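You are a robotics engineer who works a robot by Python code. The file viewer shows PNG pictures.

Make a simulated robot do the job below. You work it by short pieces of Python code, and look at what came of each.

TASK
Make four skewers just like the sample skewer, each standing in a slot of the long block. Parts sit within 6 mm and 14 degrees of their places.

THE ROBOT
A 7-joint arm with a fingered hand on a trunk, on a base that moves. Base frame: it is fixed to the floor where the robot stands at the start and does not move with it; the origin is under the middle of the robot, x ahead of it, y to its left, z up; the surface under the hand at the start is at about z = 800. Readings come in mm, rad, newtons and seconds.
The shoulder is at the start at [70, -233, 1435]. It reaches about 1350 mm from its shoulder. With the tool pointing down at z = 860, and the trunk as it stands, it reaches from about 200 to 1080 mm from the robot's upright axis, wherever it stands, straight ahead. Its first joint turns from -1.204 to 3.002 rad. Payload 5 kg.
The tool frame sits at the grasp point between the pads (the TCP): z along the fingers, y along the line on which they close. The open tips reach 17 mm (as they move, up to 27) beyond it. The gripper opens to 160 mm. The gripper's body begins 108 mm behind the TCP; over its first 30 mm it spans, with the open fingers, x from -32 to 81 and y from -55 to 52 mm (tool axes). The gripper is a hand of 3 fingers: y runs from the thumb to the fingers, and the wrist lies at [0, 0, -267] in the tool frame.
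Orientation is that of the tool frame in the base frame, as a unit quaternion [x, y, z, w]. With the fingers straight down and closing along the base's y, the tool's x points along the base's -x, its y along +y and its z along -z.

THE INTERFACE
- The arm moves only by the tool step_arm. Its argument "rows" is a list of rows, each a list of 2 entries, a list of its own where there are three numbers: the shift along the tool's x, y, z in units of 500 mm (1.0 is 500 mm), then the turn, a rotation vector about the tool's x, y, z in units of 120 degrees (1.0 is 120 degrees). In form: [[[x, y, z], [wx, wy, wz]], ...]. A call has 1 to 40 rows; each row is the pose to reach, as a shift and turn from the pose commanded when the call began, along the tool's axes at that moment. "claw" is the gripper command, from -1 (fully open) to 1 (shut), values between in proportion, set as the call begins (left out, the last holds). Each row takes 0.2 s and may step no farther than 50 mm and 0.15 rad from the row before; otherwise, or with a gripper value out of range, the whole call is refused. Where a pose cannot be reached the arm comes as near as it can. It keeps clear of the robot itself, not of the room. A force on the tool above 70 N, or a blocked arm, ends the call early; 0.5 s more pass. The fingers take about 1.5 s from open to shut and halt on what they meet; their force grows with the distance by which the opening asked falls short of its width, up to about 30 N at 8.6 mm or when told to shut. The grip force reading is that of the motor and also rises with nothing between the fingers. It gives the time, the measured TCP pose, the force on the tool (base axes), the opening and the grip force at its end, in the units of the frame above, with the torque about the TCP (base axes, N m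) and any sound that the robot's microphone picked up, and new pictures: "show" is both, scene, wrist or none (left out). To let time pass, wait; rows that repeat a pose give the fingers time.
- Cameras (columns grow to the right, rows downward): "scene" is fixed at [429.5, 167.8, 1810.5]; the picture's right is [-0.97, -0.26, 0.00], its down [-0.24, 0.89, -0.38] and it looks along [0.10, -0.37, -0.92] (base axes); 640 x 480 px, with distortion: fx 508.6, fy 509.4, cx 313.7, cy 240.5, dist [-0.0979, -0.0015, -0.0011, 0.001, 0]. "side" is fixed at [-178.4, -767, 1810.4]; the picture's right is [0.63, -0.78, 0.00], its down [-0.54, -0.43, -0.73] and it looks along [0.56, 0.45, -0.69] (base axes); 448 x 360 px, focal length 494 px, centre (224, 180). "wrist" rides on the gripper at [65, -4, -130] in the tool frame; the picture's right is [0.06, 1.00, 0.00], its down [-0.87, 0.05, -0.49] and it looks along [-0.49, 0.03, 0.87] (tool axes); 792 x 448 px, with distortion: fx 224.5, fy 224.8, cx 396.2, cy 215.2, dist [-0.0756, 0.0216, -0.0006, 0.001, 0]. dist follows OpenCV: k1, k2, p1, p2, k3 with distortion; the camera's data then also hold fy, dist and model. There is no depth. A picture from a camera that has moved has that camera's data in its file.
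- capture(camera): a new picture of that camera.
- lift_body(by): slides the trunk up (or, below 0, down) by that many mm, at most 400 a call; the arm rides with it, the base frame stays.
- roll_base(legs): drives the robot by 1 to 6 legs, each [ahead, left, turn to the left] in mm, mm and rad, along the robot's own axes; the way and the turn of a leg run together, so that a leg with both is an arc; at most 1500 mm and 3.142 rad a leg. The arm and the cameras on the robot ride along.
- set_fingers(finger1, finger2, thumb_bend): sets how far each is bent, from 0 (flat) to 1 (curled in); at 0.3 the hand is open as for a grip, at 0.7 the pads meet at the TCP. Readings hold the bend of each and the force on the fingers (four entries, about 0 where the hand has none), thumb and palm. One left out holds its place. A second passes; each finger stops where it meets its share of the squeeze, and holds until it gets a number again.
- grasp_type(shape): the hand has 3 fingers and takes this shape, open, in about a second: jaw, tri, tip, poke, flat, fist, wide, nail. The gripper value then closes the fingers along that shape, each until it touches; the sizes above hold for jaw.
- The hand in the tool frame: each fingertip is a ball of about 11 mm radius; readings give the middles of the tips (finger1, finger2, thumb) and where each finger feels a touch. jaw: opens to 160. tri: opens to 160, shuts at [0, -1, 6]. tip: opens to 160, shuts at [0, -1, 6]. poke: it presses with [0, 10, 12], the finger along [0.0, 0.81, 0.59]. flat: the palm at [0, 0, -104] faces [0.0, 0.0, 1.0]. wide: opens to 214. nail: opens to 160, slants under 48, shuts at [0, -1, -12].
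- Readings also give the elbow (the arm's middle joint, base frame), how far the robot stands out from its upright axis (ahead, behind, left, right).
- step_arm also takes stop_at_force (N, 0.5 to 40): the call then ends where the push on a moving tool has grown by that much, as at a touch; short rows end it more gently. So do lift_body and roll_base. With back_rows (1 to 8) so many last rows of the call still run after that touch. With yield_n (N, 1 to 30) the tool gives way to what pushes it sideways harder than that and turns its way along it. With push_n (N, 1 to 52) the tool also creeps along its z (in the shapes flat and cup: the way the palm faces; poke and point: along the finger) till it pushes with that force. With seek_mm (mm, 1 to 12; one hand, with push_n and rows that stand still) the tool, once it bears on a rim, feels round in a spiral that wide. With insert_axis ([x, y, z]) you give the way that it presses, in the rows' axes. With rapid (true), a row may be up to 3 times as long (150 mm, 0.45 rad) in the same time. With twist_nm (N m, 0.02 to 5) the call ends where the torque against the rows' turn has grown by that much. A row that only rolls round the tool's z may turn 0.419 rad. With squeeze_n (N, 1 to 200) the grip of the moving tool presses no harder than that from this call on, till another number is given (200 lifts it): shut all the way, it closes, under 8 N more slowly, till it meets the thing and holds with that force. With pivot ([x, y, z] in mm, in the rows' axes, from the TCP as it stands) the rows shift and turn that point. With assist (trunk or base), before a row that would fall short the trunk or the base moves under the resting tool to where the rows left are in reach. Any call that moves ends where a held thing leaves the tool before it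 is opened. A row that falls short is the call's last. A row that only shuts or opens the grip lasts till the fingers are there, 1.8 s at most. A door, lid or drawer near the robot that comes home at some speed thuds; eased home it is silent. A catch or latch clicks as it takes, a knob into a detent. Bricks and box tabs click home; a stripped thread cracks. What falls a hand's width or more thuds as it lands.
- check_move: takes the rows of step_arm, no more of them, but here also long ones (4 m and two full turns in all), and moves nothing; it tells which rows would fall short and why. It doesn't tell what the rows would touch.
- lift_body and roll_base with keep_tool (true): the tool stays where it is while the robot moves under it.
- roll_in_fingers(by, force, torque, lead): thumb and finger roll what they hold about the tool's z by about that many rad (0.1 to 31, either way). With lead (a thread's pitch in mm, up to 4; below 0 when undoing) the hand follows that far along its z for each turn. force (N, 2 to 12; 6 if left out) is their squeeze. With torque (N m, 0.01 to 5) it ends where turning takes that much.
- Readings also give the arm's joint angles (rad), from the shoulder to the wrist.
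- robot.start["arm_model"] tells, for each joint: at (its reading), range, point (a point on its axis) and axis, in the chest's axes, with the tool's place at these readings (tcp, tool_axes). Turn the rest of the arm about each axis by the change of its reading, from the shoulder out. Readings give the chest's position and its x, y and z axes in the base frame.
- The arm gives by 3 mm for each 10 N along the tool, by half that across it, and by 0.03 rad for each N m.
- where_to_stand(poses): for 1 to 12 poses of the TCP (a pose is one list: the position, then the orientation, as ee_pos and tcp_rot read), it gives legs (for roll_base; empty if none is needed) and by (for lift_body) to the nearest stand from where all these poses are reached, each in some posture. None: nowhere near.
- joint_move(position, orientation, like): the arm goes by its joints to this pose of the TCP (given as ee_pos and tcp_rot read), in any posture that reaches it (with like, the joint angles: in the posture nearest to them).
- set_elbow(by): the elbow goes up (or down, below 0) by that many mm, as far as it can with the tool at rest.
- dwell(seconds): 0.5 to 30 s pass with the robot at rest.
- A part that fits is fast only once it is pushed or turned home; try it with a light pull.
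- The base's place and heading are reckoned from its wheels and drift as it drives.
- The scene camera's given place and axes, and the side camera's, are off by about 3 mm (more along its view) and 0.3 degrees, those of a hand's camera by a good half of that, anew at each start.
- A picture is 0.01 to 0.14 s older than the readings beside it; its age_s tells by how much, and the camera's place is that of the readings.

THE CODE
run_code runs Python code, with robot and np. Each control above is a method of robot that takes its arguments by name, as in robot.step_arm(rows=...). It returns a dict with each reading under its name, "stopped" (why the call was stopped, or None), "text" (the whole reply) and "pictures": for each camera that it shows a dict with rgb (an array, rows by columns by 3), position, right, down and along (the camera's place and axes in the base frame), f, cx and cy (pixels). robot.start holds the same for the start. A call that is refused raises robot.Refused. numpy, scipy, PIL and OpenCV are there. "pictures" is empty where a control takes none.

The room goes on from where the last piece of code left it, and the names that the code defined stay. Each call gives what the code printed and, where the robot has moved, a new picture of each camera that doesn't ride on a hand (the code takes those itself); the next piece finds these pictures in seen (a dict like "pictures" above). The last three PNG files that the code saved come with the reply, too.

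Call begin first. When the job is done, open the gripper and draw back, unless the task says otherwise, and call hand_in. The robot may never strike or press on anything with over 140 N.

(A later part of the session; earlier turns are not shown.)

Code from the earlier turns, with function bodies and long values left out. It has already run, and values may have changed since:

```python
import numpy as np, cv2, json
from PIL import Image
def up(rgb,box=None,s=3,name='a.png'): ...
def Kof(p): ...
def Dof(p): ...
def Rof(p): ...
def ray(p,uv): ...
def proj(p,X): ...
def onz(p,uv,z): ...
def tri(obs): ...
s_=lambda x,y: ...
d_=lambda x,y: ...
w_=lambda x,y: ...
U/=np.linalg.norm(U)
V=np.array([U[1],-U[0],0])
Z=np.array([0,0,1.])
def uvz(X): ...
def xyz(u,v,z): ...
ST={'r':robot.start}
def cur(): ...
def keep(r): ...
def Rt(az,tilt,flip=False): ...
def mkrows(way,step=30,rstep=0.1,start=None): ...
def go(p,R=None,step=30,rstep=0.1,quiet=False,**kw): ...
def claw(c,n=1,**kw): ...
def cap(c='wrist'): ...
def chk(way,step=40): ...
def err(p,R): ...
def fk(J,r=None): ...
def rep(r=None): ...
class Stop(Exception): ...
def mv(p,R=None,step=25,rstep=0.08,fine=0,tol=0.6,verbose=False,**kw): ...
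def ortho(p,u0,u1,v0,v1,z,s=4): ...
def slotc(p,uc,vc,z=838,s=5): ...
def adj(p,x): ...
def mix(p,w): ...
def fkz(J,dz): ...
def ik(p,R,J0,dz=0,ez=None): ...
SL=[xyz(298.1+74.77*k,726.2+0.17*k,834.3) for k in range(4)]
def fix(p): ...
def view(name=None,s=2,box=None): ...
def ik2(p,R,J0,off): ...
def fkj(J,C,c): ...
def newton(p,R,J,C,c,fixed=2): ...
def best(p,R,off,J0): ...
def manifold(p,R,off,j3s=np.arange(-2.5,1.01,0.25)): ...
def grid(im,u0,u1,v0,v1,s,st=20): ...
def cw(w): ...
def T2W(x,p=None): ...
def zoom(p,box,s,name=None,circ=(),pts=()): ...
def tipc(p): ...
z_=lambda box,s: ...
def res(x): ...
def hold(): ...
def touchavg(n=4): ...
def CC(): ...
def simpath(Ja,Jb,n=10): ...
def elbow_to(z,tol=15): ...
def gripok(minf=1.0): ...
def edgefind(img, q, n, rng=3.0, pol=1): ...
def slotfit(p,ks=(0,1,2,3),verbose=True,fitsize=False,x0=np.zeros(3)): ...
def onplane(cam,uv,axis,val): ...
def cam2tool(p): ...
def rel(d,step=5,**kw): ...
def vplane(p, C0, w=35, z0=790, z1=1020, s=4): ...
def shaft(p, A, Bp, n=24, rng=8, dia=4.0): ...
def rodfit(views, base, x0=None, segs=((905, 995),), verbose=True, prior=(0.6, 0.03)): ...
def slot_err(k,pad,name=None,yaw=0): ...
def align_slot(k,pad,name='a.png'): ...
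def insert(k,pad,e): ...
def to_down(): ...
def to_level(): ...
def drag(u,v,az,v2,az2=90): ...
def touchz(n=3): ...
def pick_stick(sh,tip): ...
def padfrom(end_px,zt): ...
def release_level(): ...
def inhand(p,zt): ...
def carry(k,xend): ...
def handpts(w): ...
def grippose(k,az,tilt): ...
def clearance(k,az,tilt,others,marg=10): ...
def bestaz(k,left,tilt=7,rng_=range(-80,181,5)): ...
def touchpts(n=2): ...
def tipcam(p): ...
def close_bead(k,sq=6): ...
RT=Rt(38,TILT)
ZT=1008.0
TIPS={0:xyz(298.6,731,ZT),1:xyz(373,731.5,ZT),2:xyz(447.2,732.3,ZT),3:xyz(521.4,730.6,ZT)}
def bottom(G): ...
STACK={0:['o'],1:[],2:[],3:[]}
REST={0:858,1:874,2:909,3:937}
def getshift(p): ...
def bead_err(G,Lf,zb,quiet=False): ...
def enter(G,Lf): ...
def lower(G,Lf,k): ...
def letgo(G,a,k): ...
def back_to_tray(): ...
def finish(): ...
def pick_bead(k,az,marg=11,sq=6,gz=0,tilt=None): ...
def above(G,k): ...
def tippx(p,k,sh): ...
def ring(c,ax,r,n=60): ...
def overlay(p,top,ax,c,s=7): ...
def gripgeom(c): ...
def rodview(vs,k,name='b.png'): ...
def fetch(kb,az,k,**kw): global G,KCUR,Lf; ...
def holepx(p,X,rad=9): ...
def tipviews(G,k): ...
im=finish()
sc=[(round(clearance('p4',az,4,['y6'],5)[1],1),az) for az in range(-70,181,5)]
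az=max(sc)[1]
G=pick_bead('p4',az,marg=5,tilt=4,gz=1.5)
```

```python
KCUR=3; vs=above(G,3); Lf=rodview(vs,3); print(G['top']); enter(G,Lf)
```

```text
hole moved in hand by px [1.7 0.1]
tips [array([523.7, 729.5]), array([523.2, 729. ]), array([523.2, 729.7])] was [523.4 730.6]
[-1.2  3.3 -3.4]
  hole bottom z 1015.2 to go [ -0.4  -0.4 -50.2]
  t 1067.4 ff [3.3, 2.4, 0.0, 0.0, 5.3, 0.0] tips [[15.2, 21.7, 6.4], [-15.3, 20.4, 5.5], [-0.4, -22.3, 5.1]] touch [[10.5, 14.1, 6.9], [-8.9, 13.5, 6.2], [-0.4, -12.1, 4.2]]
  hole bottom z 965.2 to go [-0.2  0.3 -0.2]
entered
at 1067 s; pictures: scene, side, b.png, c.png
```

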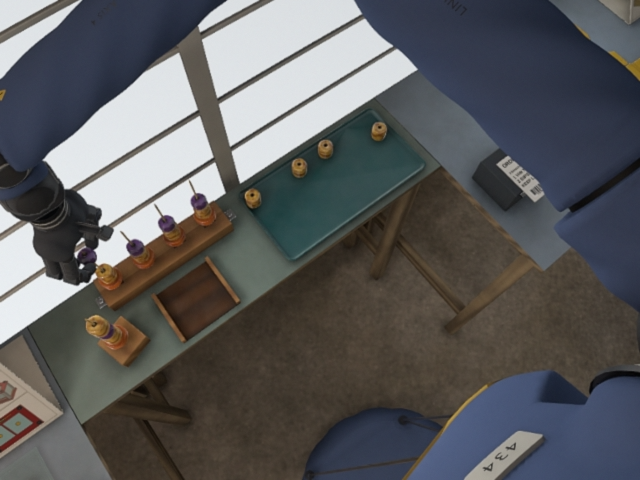

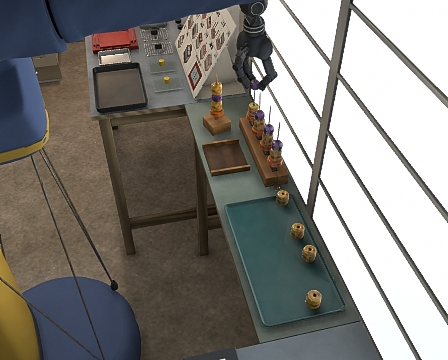

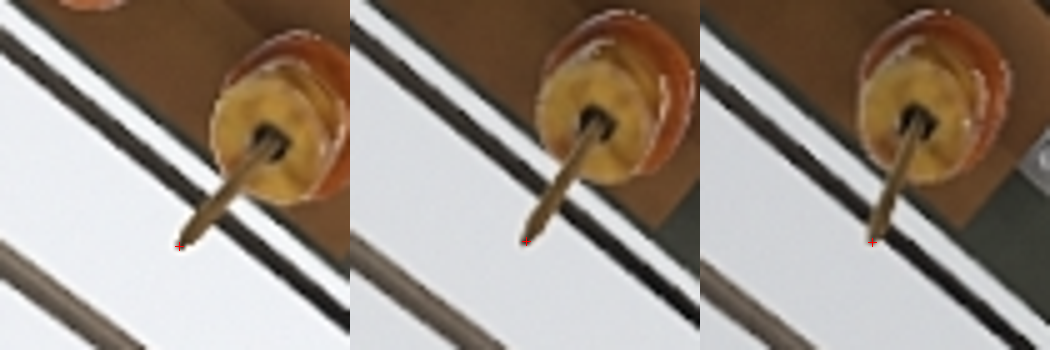

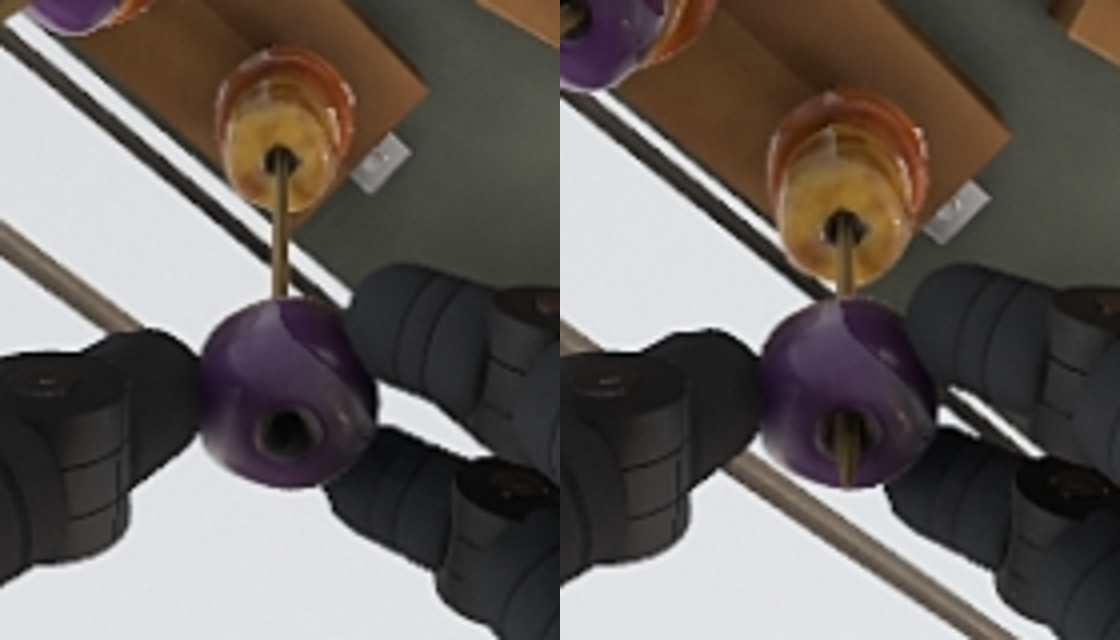

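```python
def letgo(G,a,k):
    claw(cw(gripgeom(G['c'])[0]+12),4)
    p=view(); b=zoom(p,(300,90,500,380),2)
    q,Q=cur(); r=rel([0,0,1045-q[2]],step=5,stop_at_force=2.5)
    if r['stopped']: view('a.png'); raise Stop('touch on the way up')
    rel([0,0,25],step=13); STACK[k].append(G['c'])
    p=view(); return np.hstack([a,b,zoom(p,(300,60,500,350),2)])
im=finish(); REST[3]=935; fetch('y2',35,0,marg=9)
```

```text
hole bottom z 909.3 to go [-1.6  0.2  0.7]
{0: ['o', 'y', 'p'], 1: ['o', 'y', 'p'], 2: ['o', 'y', 'p'], 3: ['o', 'y', 'p']}
 hole off [-0.1  0.6] move [  0.1   0.  -25.9]
 hole off [0.4 0.7] move [  0.3  -0.  -16.6]
  ff [2.6, 3.0, 0.1, 0.0, 6.1, 0.0] w 21.6 touch [[9.9, 14.8, 6.8], [-9.7, 13.8, 5.9], [0.2, -14.0, 4.8]]
  ff [2.7, 3.0, 0.0, 0.1, 6.1, 0.0] w 21.5 touch [[9.8, 15.0, 7.0], [-9.8, 14.1, 5.8], [0.4, -13.8, 5.4]]
  ff [3.2, 2.6, 0.0, 0.0, 6.0, 0.0] w 21.5 touch [[9.7, 14.7, 7.2], [-9.9, 13.7, 6.3], [-0.3, -14.2, 5.5]]
 hole in tool: open [-1.9  3.9 -4.1] shut [-1.7  2.4 -4.6] lifted [-1.9  2.5 -4.6] | across: hole [-1.3  2.6] contacts [-0.3  1.7] r 15.8 grip below top 11.1
  hole moved in hand by px [-0.6 -0.1]
tips [array([298.3, 729.3]), array([298.6, 729.5])] was [298.  730.7]
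  hole bottom z 1013.9 to go [ -0.   -1.2 -55.9]
  t 1111.9 ff [3.2, 2.8, 0.1, 0.0, 6.1, 0.0] tips [[14.7, 21.1, 6.8], [-14.3, 20.8, 6.3], [-0.4, -23.0, 3.7]] touch [[10.2, 15.2, 6.6], [-10.0, 14.4, 7.1], [0.6, -13.8, 4.7]]
  hole bottom z 958.8 to go [ 0.4 -0.6 -0.8]
entered
at 1112 s; pictures: scene, side, b.png, c.png, d.png
```

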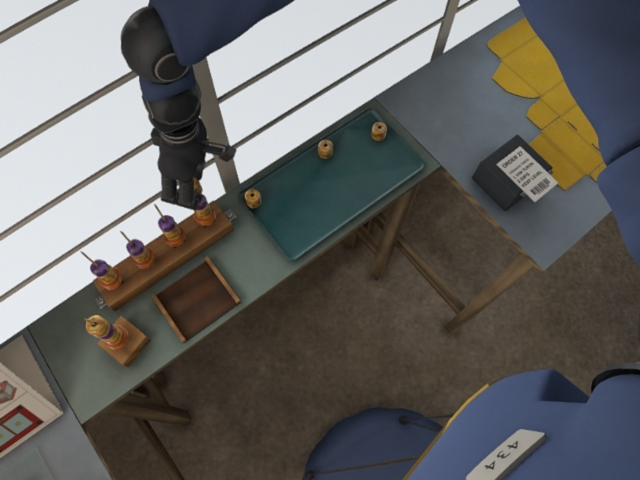

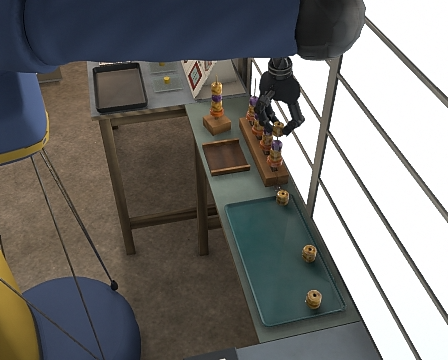

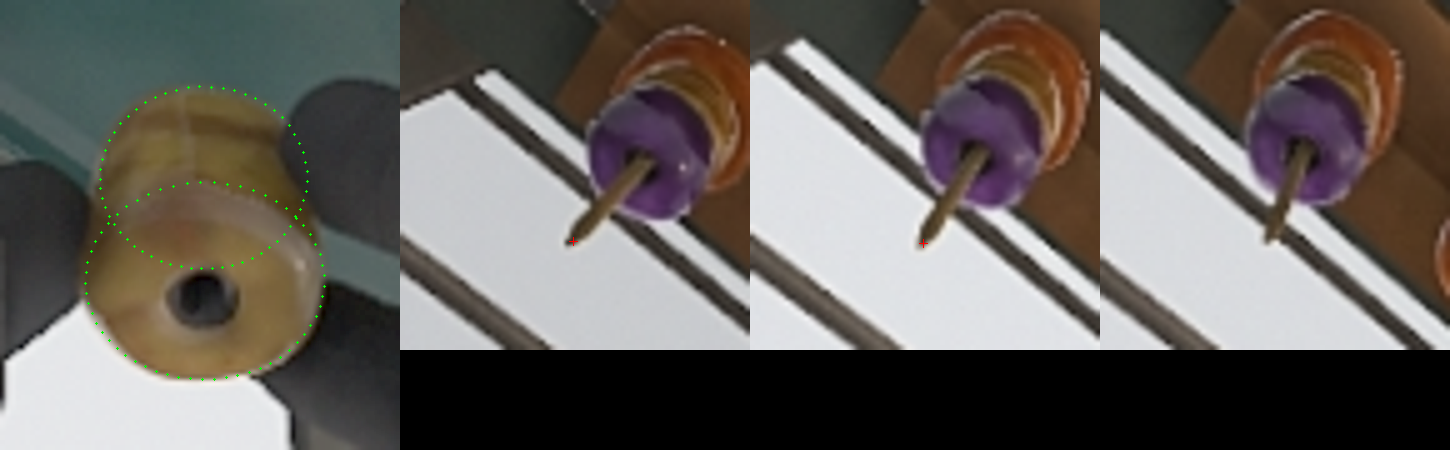

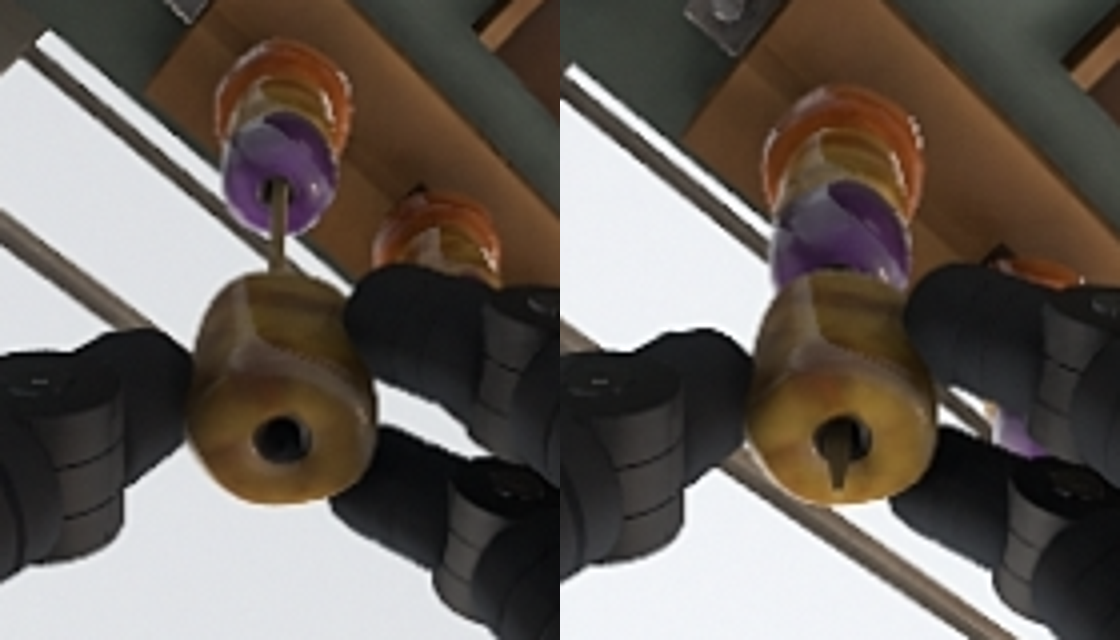

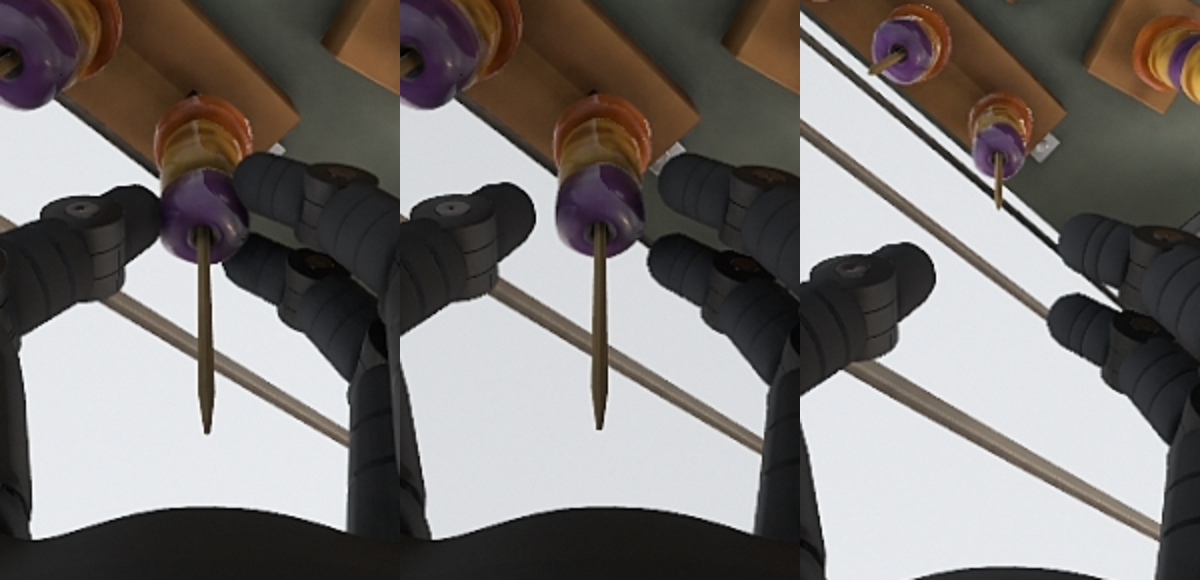

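```python
def _tippx(p,k,sh):
    C0=SL[k].copy(); C0[2]=ZT; q=proj(p,C0+sh); d=q-proj(p,SL[k]+sh+100*Z); d/=np.linalg.norm(d)
    r=18; x0,y0=int(q[0])-r,int(q[1])-r; S=4
    im=cv2.resize(np.ascontiguousarray(p['rgb'][y0:y0+2*r,x0:x0+2*r]),None,fx=S,fy=S,interpolation=cv2.INTER_CUBIC).astype(float)
    Rr,Gg,Bb=im[...,0],im[...,1],im[...,2]
    m=(((Gg-Bb)>13)&((Rr-Bb)>24)&((Rr-Gg)<0.29*Rr)).astype(np.uint8)
    m=cv2.morphologyEx(m,cv2.MORPH_CLOSE,np.ones((3,3),np.uint8)); m=cv2.morphologyEx(m,cv2.MORPH_OPEN,cv2.getStructuringElement(cv2.MORPH_ELLIPSE,(7,7)))
    n,lab,st,cen=cv2.connectedComponentsWithStats(m); best=None
    for i in range(1,n):
        yy,xx=np.nonzero(lab==i); P=np.c_[x0+(xx+.5)/S-.5,y0+(yy+.5)/S-.5]; a=(P-q)@d
        if len(P)<100 or np.ptp(a)<4: continue
        e=P[a>a.max()-2.0]; c=e.mean(0); c=c+d*(a.max()-(c-q)@d)
        if np.linalg.norm(c-q)<10 and (best is None or a.max()>best[0]): best=(a.max(),c)
    return best[1] if best else None
def tipviews(G,k):
    t=TIPS[k]+72*Z-RT@bottom(G); vs=[]
    for off in (70*U-38*V,55*U-30*V,50*U-22*V):
        mv(t+off,RT,step=25); p=view(); vs.append((p,getshift(p)))
    mv(t,RT,step=25); p=view(); gripok()
    uv=holepx(tipcam(p),G['top']); print('  hole moved in hand by px',None if uv is None else uv-G['uv'])
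    if uv is None or abs(uv[1]-G['uv'][1])>2.0 or abs(uv[0]-G['uv'][0])>3.5: view('a.png'); raise Stop('bead moved in the hand')
    G['top']=G['top']+[0,0.65*(uv[0]-G['uv'][0]),0]; G['uv']=np.array([uv[0],G['uv'][1]])
    return vs
im=finish(); fetch('y3',30,1,marg=9)
```

```text
hole bottom z 935.0 to go [-0.1  0.2  1. ]
{0: ['o', 'y', 'p', 'y'], 1: ['o', 'y', 'p'], 2: ['o', 'y', 'p'], 3: ['o', 'y', 'p']}
 hole off [-0.3  0.9] move [ -1.3  -0.9 -26.4]
 hole off [ 0.  -0.6] move [  0.1  -0.4 -18.6]
  ff [2.4, 2.9, 0.0, 0.1, 5.6, 0.0] w 23.0 touch [[10.5, 14.4, 6.8], [-10.4, 13.0, 5.7], [0.4, -13.8, 5.0]]
  ff [2.4, 2.9, 0.0, 0.1, 5.5, 0.1] w 23.0 touch [[9.7, 15.3, 7.0], [-10.2, 12.6, 5.9], [0.2, -13.6, 5.3]]
  ff [2.5, 2.9, 0.0, 0.1, 5.7, 0.0] w 23.0 touch [[10.0, 15.6, 7.2], [-9.8, 13.0, 6.2], [-0.4, -14.2, 5.1]]
 hole in tool: open [-2.4  3.4 -3.4] shut [-2.4  2.5 -3.2] lifted [-2.5  2.6 -3.2] | across: hole [-2.   2.6] contacts [0.9 1.7] r 16.0 grip below top 9.6
  hole moved in hand by px [-0.7  0.1]
tips [array([373.7, 726.4]), array([372.7, 726.8]), array([373.1, 726.9])] was [373.2 727.6]
  hole bottom z 1015.9 to go [  0.4  -0.3 -57.9]
  t 1155.4 ff [3.1, 2.5, 0.0, 0.0, 5.5, 0.0] tips [[14.3, 21.4, 6.7], [-14.8, 21.5, 5.8], [-0.3, -24.0, 4.6]] touch [[10.2, 14.8, 7.0], [-9.8, 12.5, 6.2], [-0.4, -13.5, 5.0]]
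  hole bottom z 957.5 to go [ 0.7 -0.5  0.5]
entered
at 1155 s; pictures: scene, side, b.png, c.png, d.png
```

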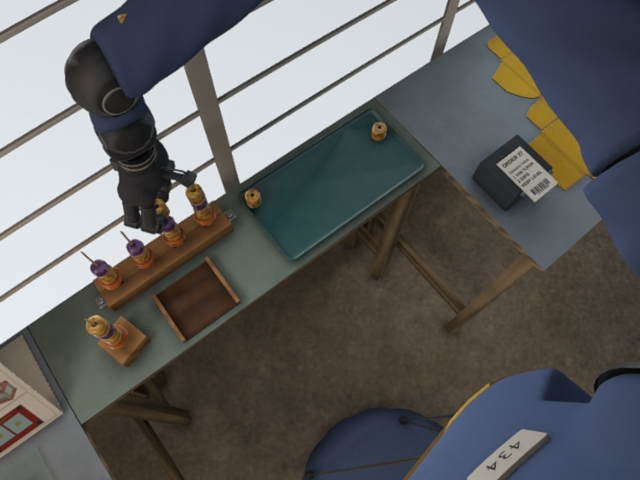

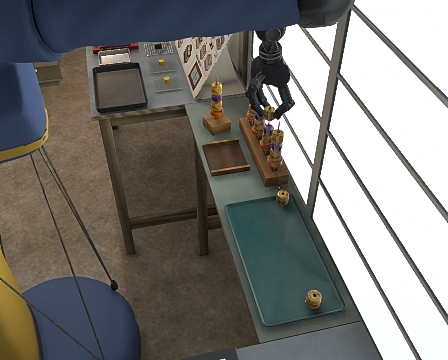

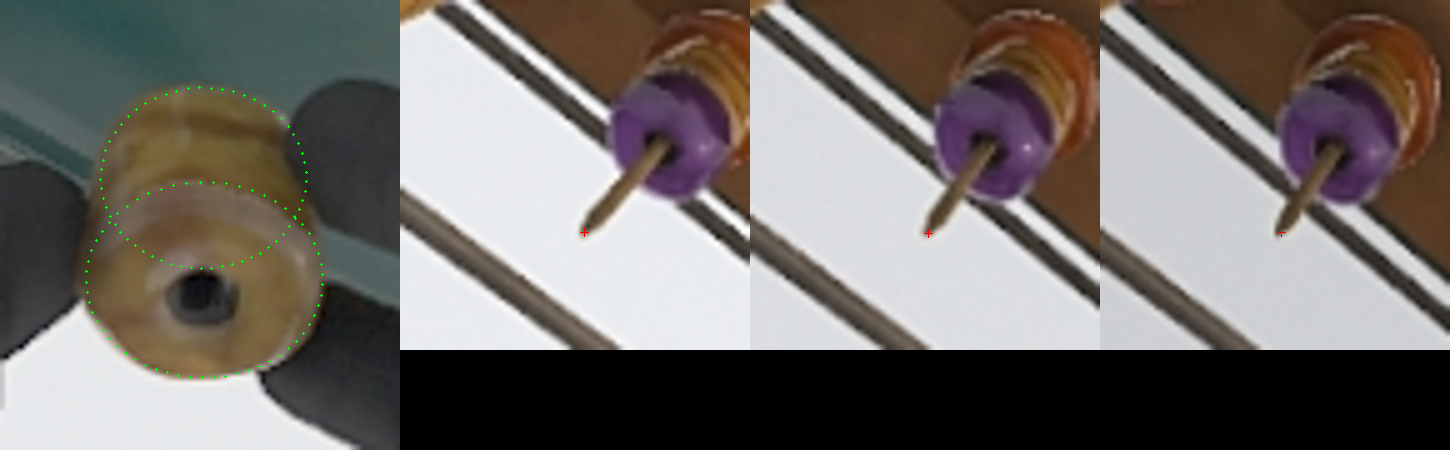

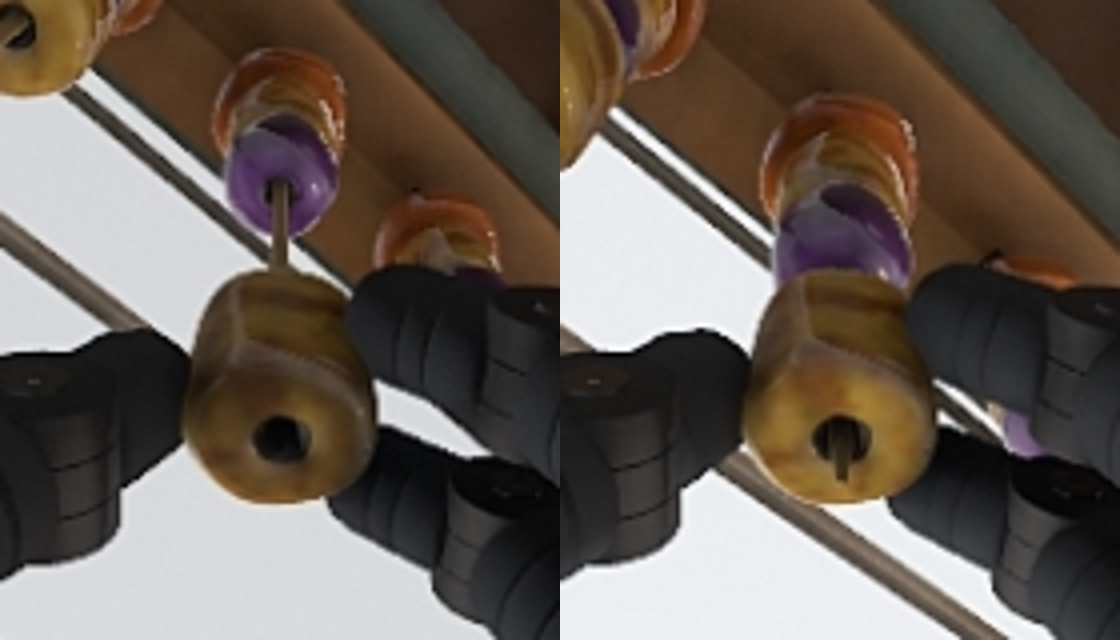

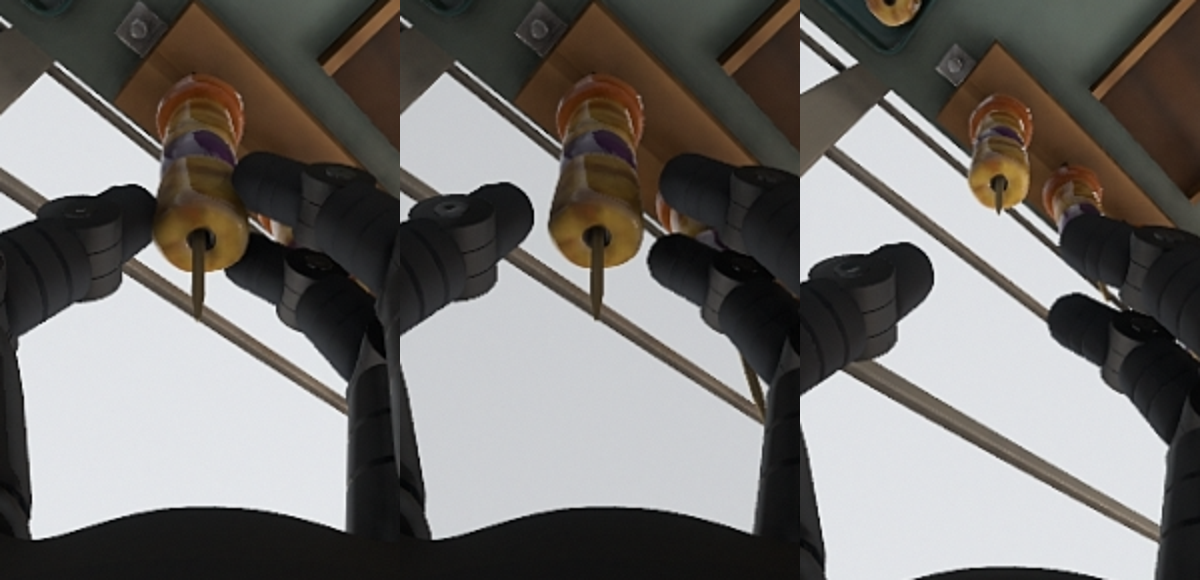

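```python
im=finish(); fetch('y6',55,2,marg=9)
```

```text
hole bottom z 936.5 to go [ 0.4  1.3 -0.5]
{0: ['o', 'y', 'p', 'y'], 1: ['o', 'y', 'p', 'y'], 2: ['o', 'y', 'p'], 3: ['o', 'y', 'p']}
 hole off [-0.3  0.2] move [ -2.1  -1.  -26.7]
 hole off [0.3 0.8] move [  1.2  -0.2 -19.3]
  ff [2.2, 2.8, 0.0, 0.0, 5.3, 0.0] w 24.3 touch [[10.6, 15.2, 6.2], [-10.0, 14.0, 6.0], [-0.0, -12.8, 4.4]]
  ff [2.2, 2.9, 0.0, 0.0, 5.4, 0.0] w 24.3 touch [[9.8, 15.5, 6.0], [-10.0, 14.4, 6.0], [-0.4, -12.6, 4.0]]
  ff [2.4, 2.9, 0.0, 0.0, 5.4, 0.0] w 24.3 touch [[10.6, 14.2, 5.8], [-9.9, 13.8, 6.0], [0.5, -13.0, 4.3]]
 hole in tool: open [-1.9  3.1 -5.5] shut [-1.8  2.5 -6.7] lifted [-1.8  2.5 -6.7] | across: hole [-0.9  2.5] contacts [-0.1  2.4] r 15.4 grip below top 12.3
  hole moved in hand by px [-0.2 -0.3]
tips [array([449.3, 718.7]), array([447.8, 718.9]), array([448.2, 719.9])] was [447.7 728.9]
  hole bottom z 1013.2 to go [  0.6   2.4 -55.2]
  t 1202.3 ff [2.3, 3.2, 0.1, 0.0, 5.1, 0.0] tips [[15.0, 22.0, 6.3], [-15.6, 21.0, 6.0], [-0.1, -23.1, 3.6]] touch [[9.5, 15.6, 6.2], [-9.7, 14.6, 6.0], [0.0, -12.6, 3.7]]
  hole bottom z 958.9 to go [-0.2  1.1 -0.9]
entered
at 1202 s; pictures: scene, side, b.png, c.png, d.png
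```

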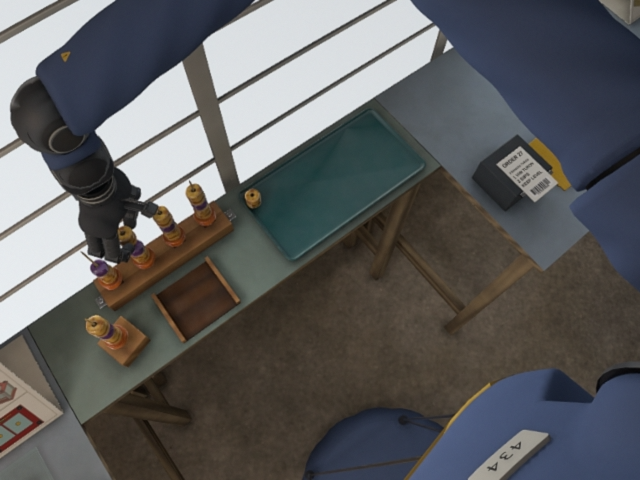

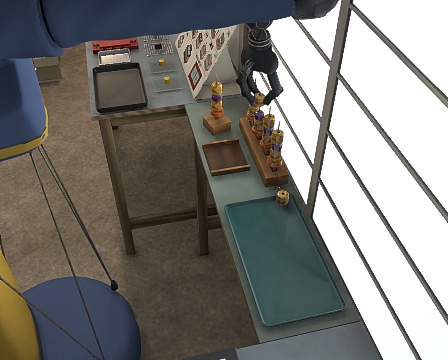

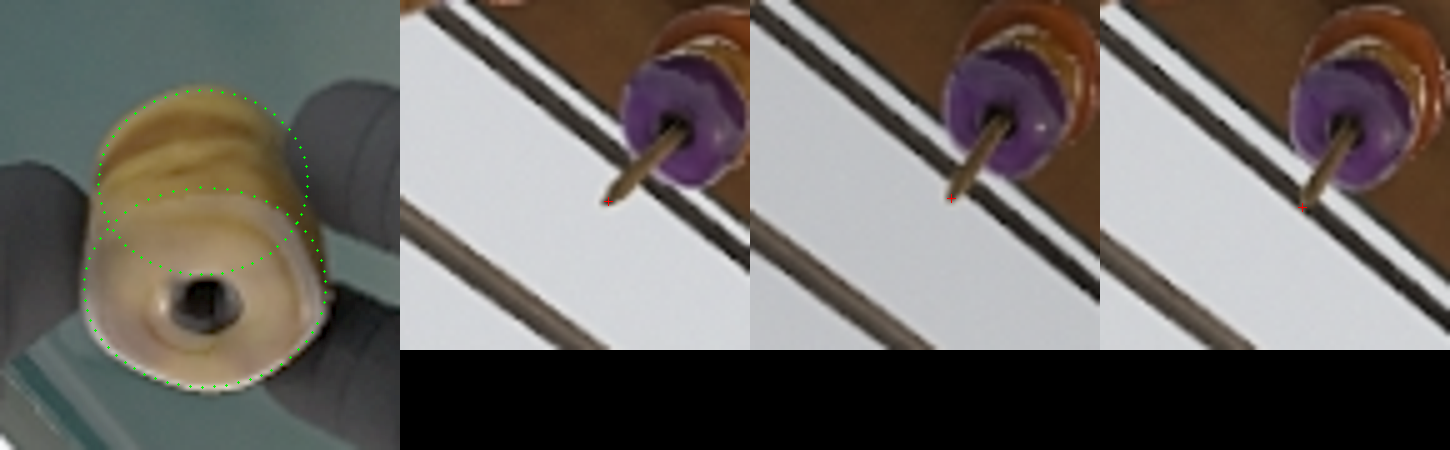

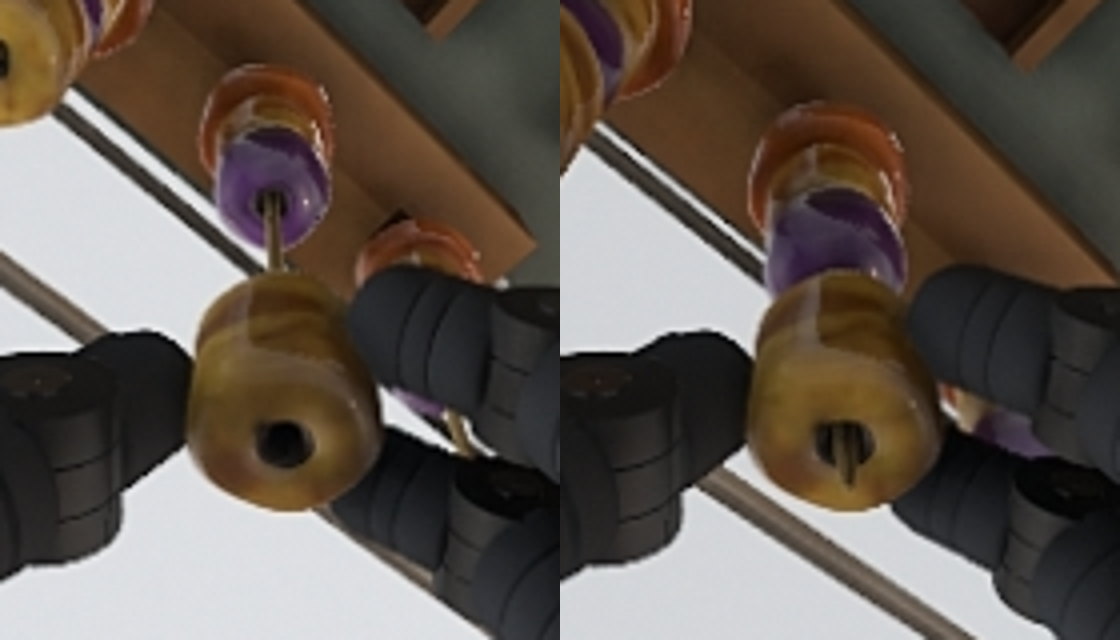

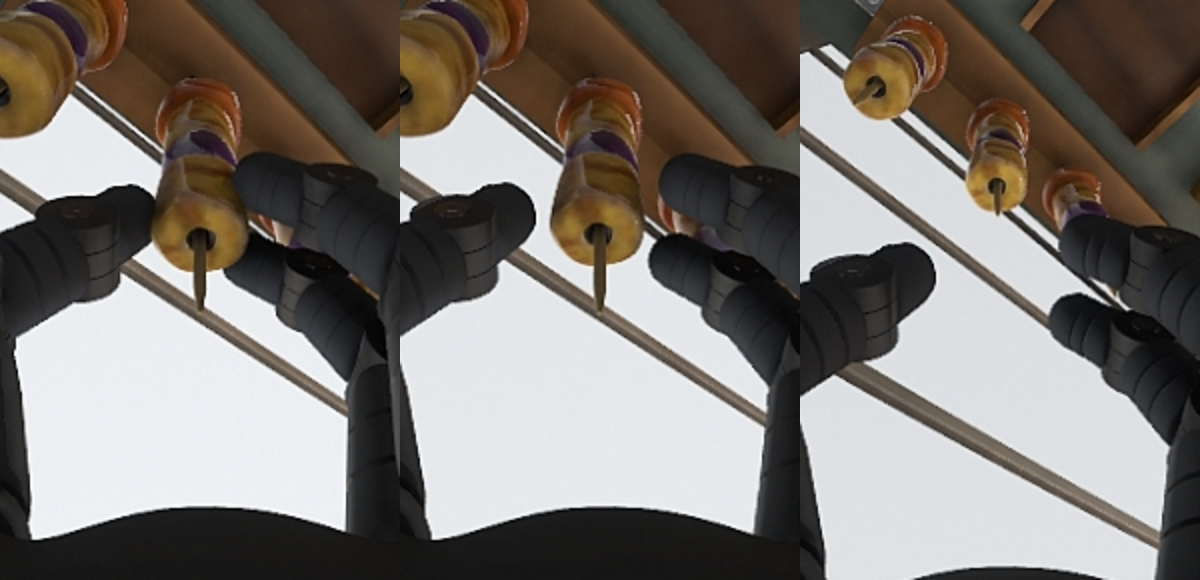

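```python
im=finish(); fetch('y1',50,3,marg=9,gz=2)
```

```text
hole bottom z 935.9 to go [ 0.  -0.9  0.1]
{0: ['o', 'y', 'p', 'y'], 1: ['o', 'y', 'p', 'y'], 2: ['o', 'y', 'p', 'y'], 3: ['o', 'y', 'p']}
 hole off [-1.5  0.6] move [ -2.4  -0.7 -27.8]
 hole off [-0.9 -0.4] move [  0.4  -1.3 -18.6]
  ff [1.9, 3.4, 0.0, 0.0, 5.4, 0.0] w 22.5 touch [[9.4, 16.4, 7.0], [-11.3, 14.8, 5.8], [0.8, -13.4, 5.1]]
  ff [2.0, 3.4, 0.0, 0.0, 5.4, 0.1] w 22.2 touch [[9.2, 16.2, 7.2], [-11.8, 15.1, 6.2], [1.5, -13.0, 5.4]]
  ff [2.1, 3.4, 0.0, 0.0, 5.4, 0.0] w 22.2 touch [[9.2, 16.0, 7.0], [-11.0, 15.1, 6.0], [0.8, -12.8, 5.2]]
 hole in tool: open [-2.3  2.4 -1.9] shut [-2.2  3.4 -1.6] lifted [-2.3  3.4 -1.6] | across: hole [-2.1  3.4] contacts [-1.2  3.1] r 15.9 grip below top 7.8
  hole moved in hand by px [ 0.3 -0.1]
tips [array([523.8, 727.4]), array([523.9, 727.2]), array([522.7, 728.2])] was [523.4 729.4]
  hole bottom z 1015.8 to go [ -0.4   0.4 -57.8]
  t 1245.5 ff [2.2, 2.4, 0.1, 0.0, 4.3, 0.1] tips [[15.2, 23.0, 5.7], [-15.6, 22.7, 7.4], [-0.1, -21.4, 5.2]] touch [[8.3, 16.7, 6.3], [-10.3, 14.7, 5.9], [1.1, -13.2, 5.3]]
  hole bottom z 956.8 to go [-0.5  0.6  1.2]
entered
at 1246 s; pictures: scene, side, b.png, c.png, d.png
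```

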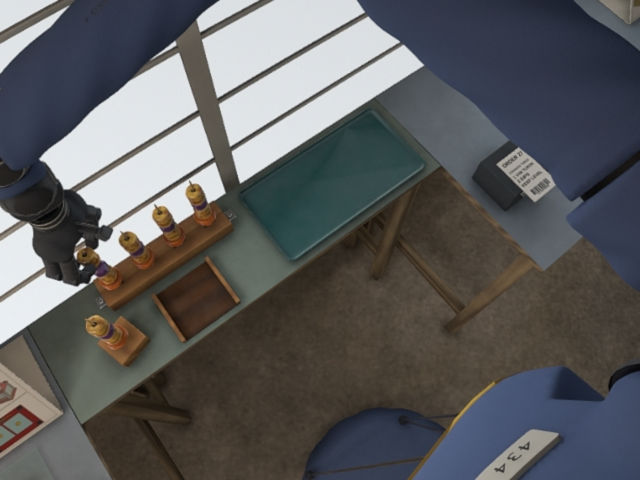

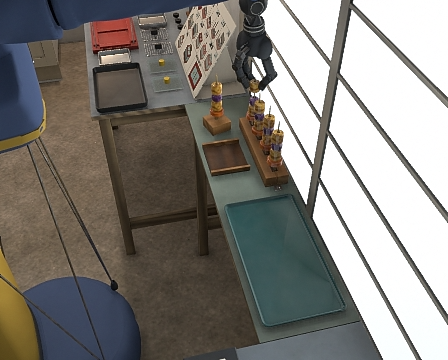

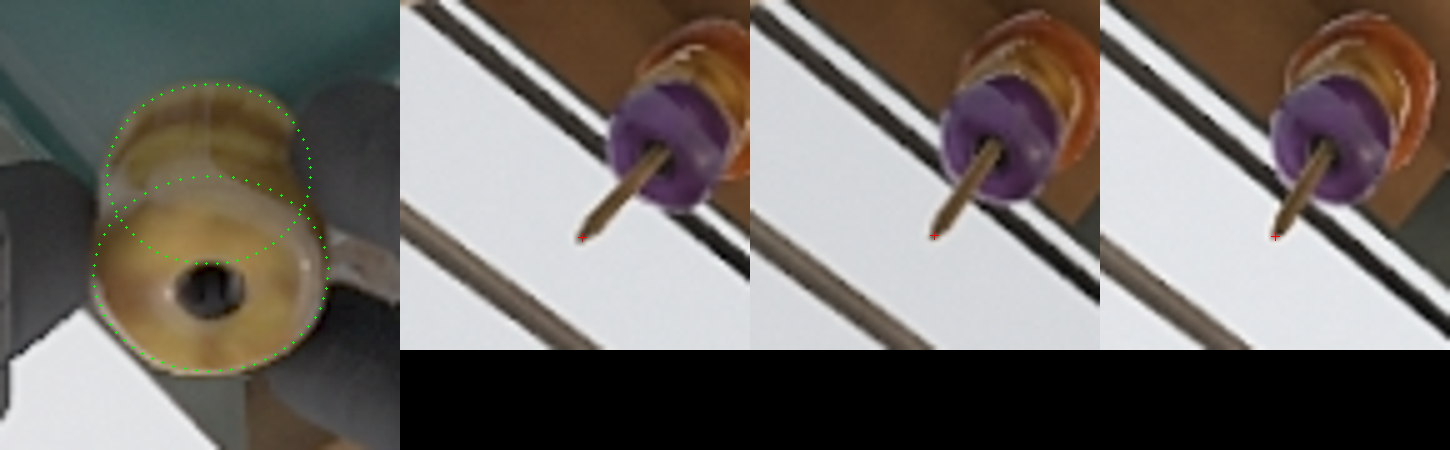

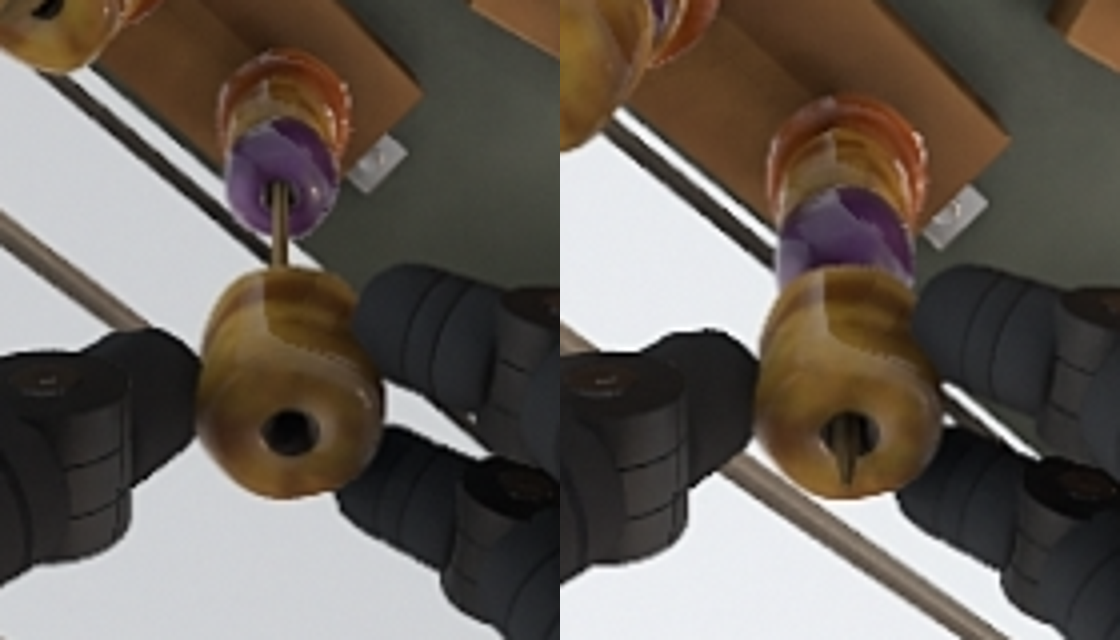

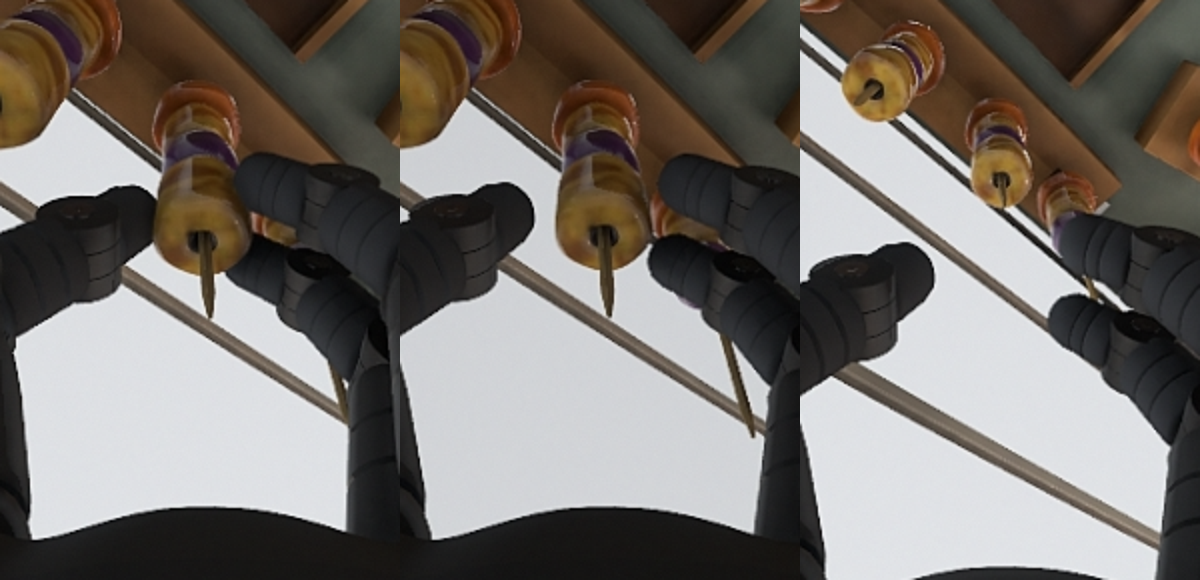

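```python
im=finish()
```

```text
hole bottom z 937.5 to go [ 0.4  0.1 -1.5]
{0: ['o', 'y', 'p', 'y'], 1: ['o', 'y', 'p', 'y'], 2: ['o', 'y', 'p', 'y'], 3: ['o', 'y', 'p', 'y']}
at 1253 s; pictures: scene, side
```

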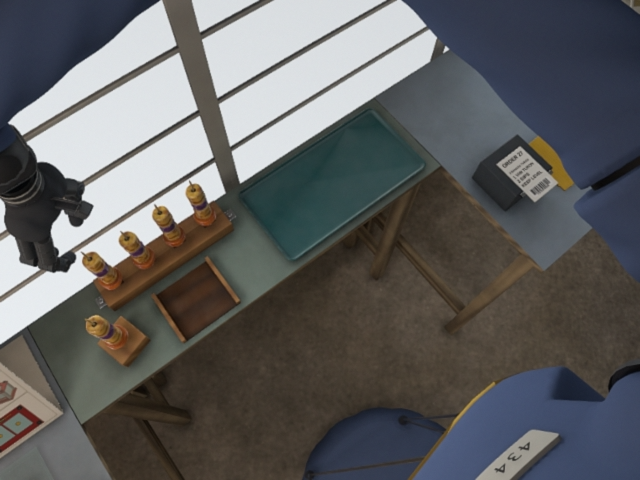

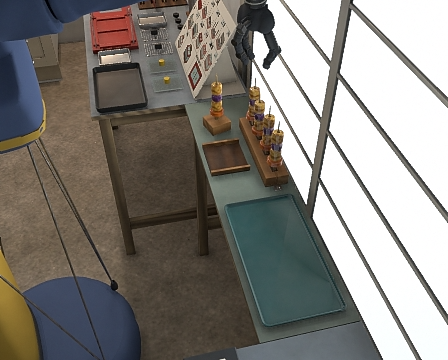

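```python
p,R=cur(); print(uvz(p),R); rep(ST['r'])
for P,RR in [(xyz(420,560,1075),Rt(38,7)),(xyz(420,540,1075),Rt(10,25)),(xyz(420,500,1060),Rt(0,40))]:
    cam=P+RR@np.array([65,-4,-130]); al=RR@np.array([-0.49,0.03,0.87]); wr=P+RR@np.array([0,0,-267])
    print('cam',uvz(cam).round(0),'along',np.round([al@U,al@V,al[2]],2),'wrist',uvz(wr).round(0))
```

```text
[ 517.9  729.5 1067.9] [[-1.  -0.   0.1]
 [-0.   1.  -0. ]
 [-0.1 -0.  -1. ]]
t 1253.3 uvz [ 517.9  729.5 1067.9] F [0.1 0.6 0.5] w 40.7 grip 0.0 elb [  91.  636. 1567.] stop None J [1.744, 0.227, -1.936, 1.649, -1.168, 0.04, 0.932]
cam [ 367.  499. 1196.] along [ 0.4  0.5 -0.8] wrist [ 400.  534. 1340.]
cam [ 396.  429. 1165.] along [ 0.2  0.8 -0.6] wrist [ 400.  429. 1317.]
cam [ 416.  367. 1118.] along [ 0.   0.9 -0.3] wrist [ 420.  328. 1265.]
at 1253 s; pictures: none, as the robot has not moved
```

```python
mv(xyz(450,600,1085),Rt(30,12))
rows=mkrows([(xyz(450,560,1060),Rt(5,30))],25,0.08)
c=robot.check_move(rows=rows); print(c['text'][:500])
```

```text
every row is in reach
fingertips at the last pose, as now bent (base frame): [[728.0, 52.0, 1045.0], [750.0, 38.0, 1059.0], [704.0, -9.0, 1054.0]]
at 1255 s; pictures: scene, side
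```

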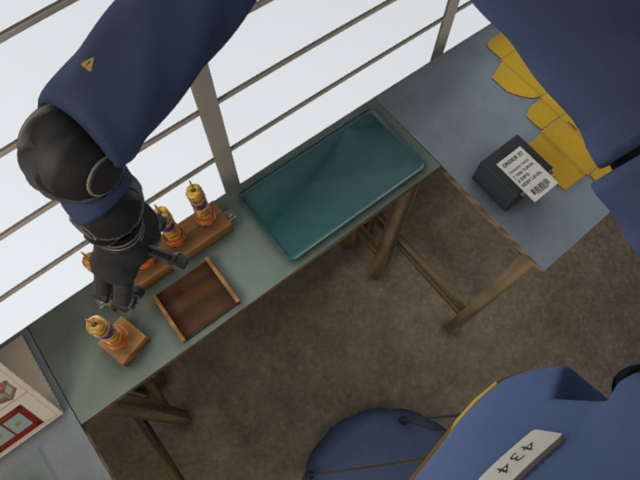

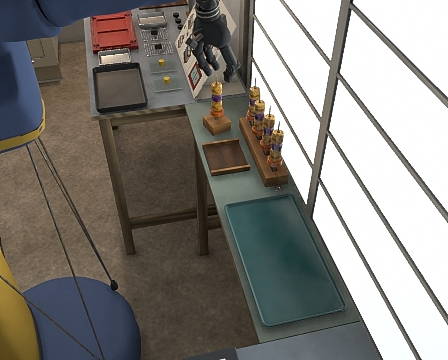

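```python
mv(xyz(430,590,1065),Rt(10,25)); rep()
p=view('a.png',2)
ims=[vplane(p,SL[k]) for k in range(4)]+[vplane(p,xyz(573,619.5,0))]
Image.fromarray(np.hstack(ims)).save('b.png')
```

```text
t 1256.4 uvz [ 430.3  592.8 1062.6] F [-0.9 -0.3 -0.2] w 40.7 grip 0.1 elb [  83.  633. 1594.] stop None J [1.808, 0.237, -2.042, 2.203, -1.26, -0.457, 1.939]
at 1256 s; pictures: scene, side, a.png, b.png
```

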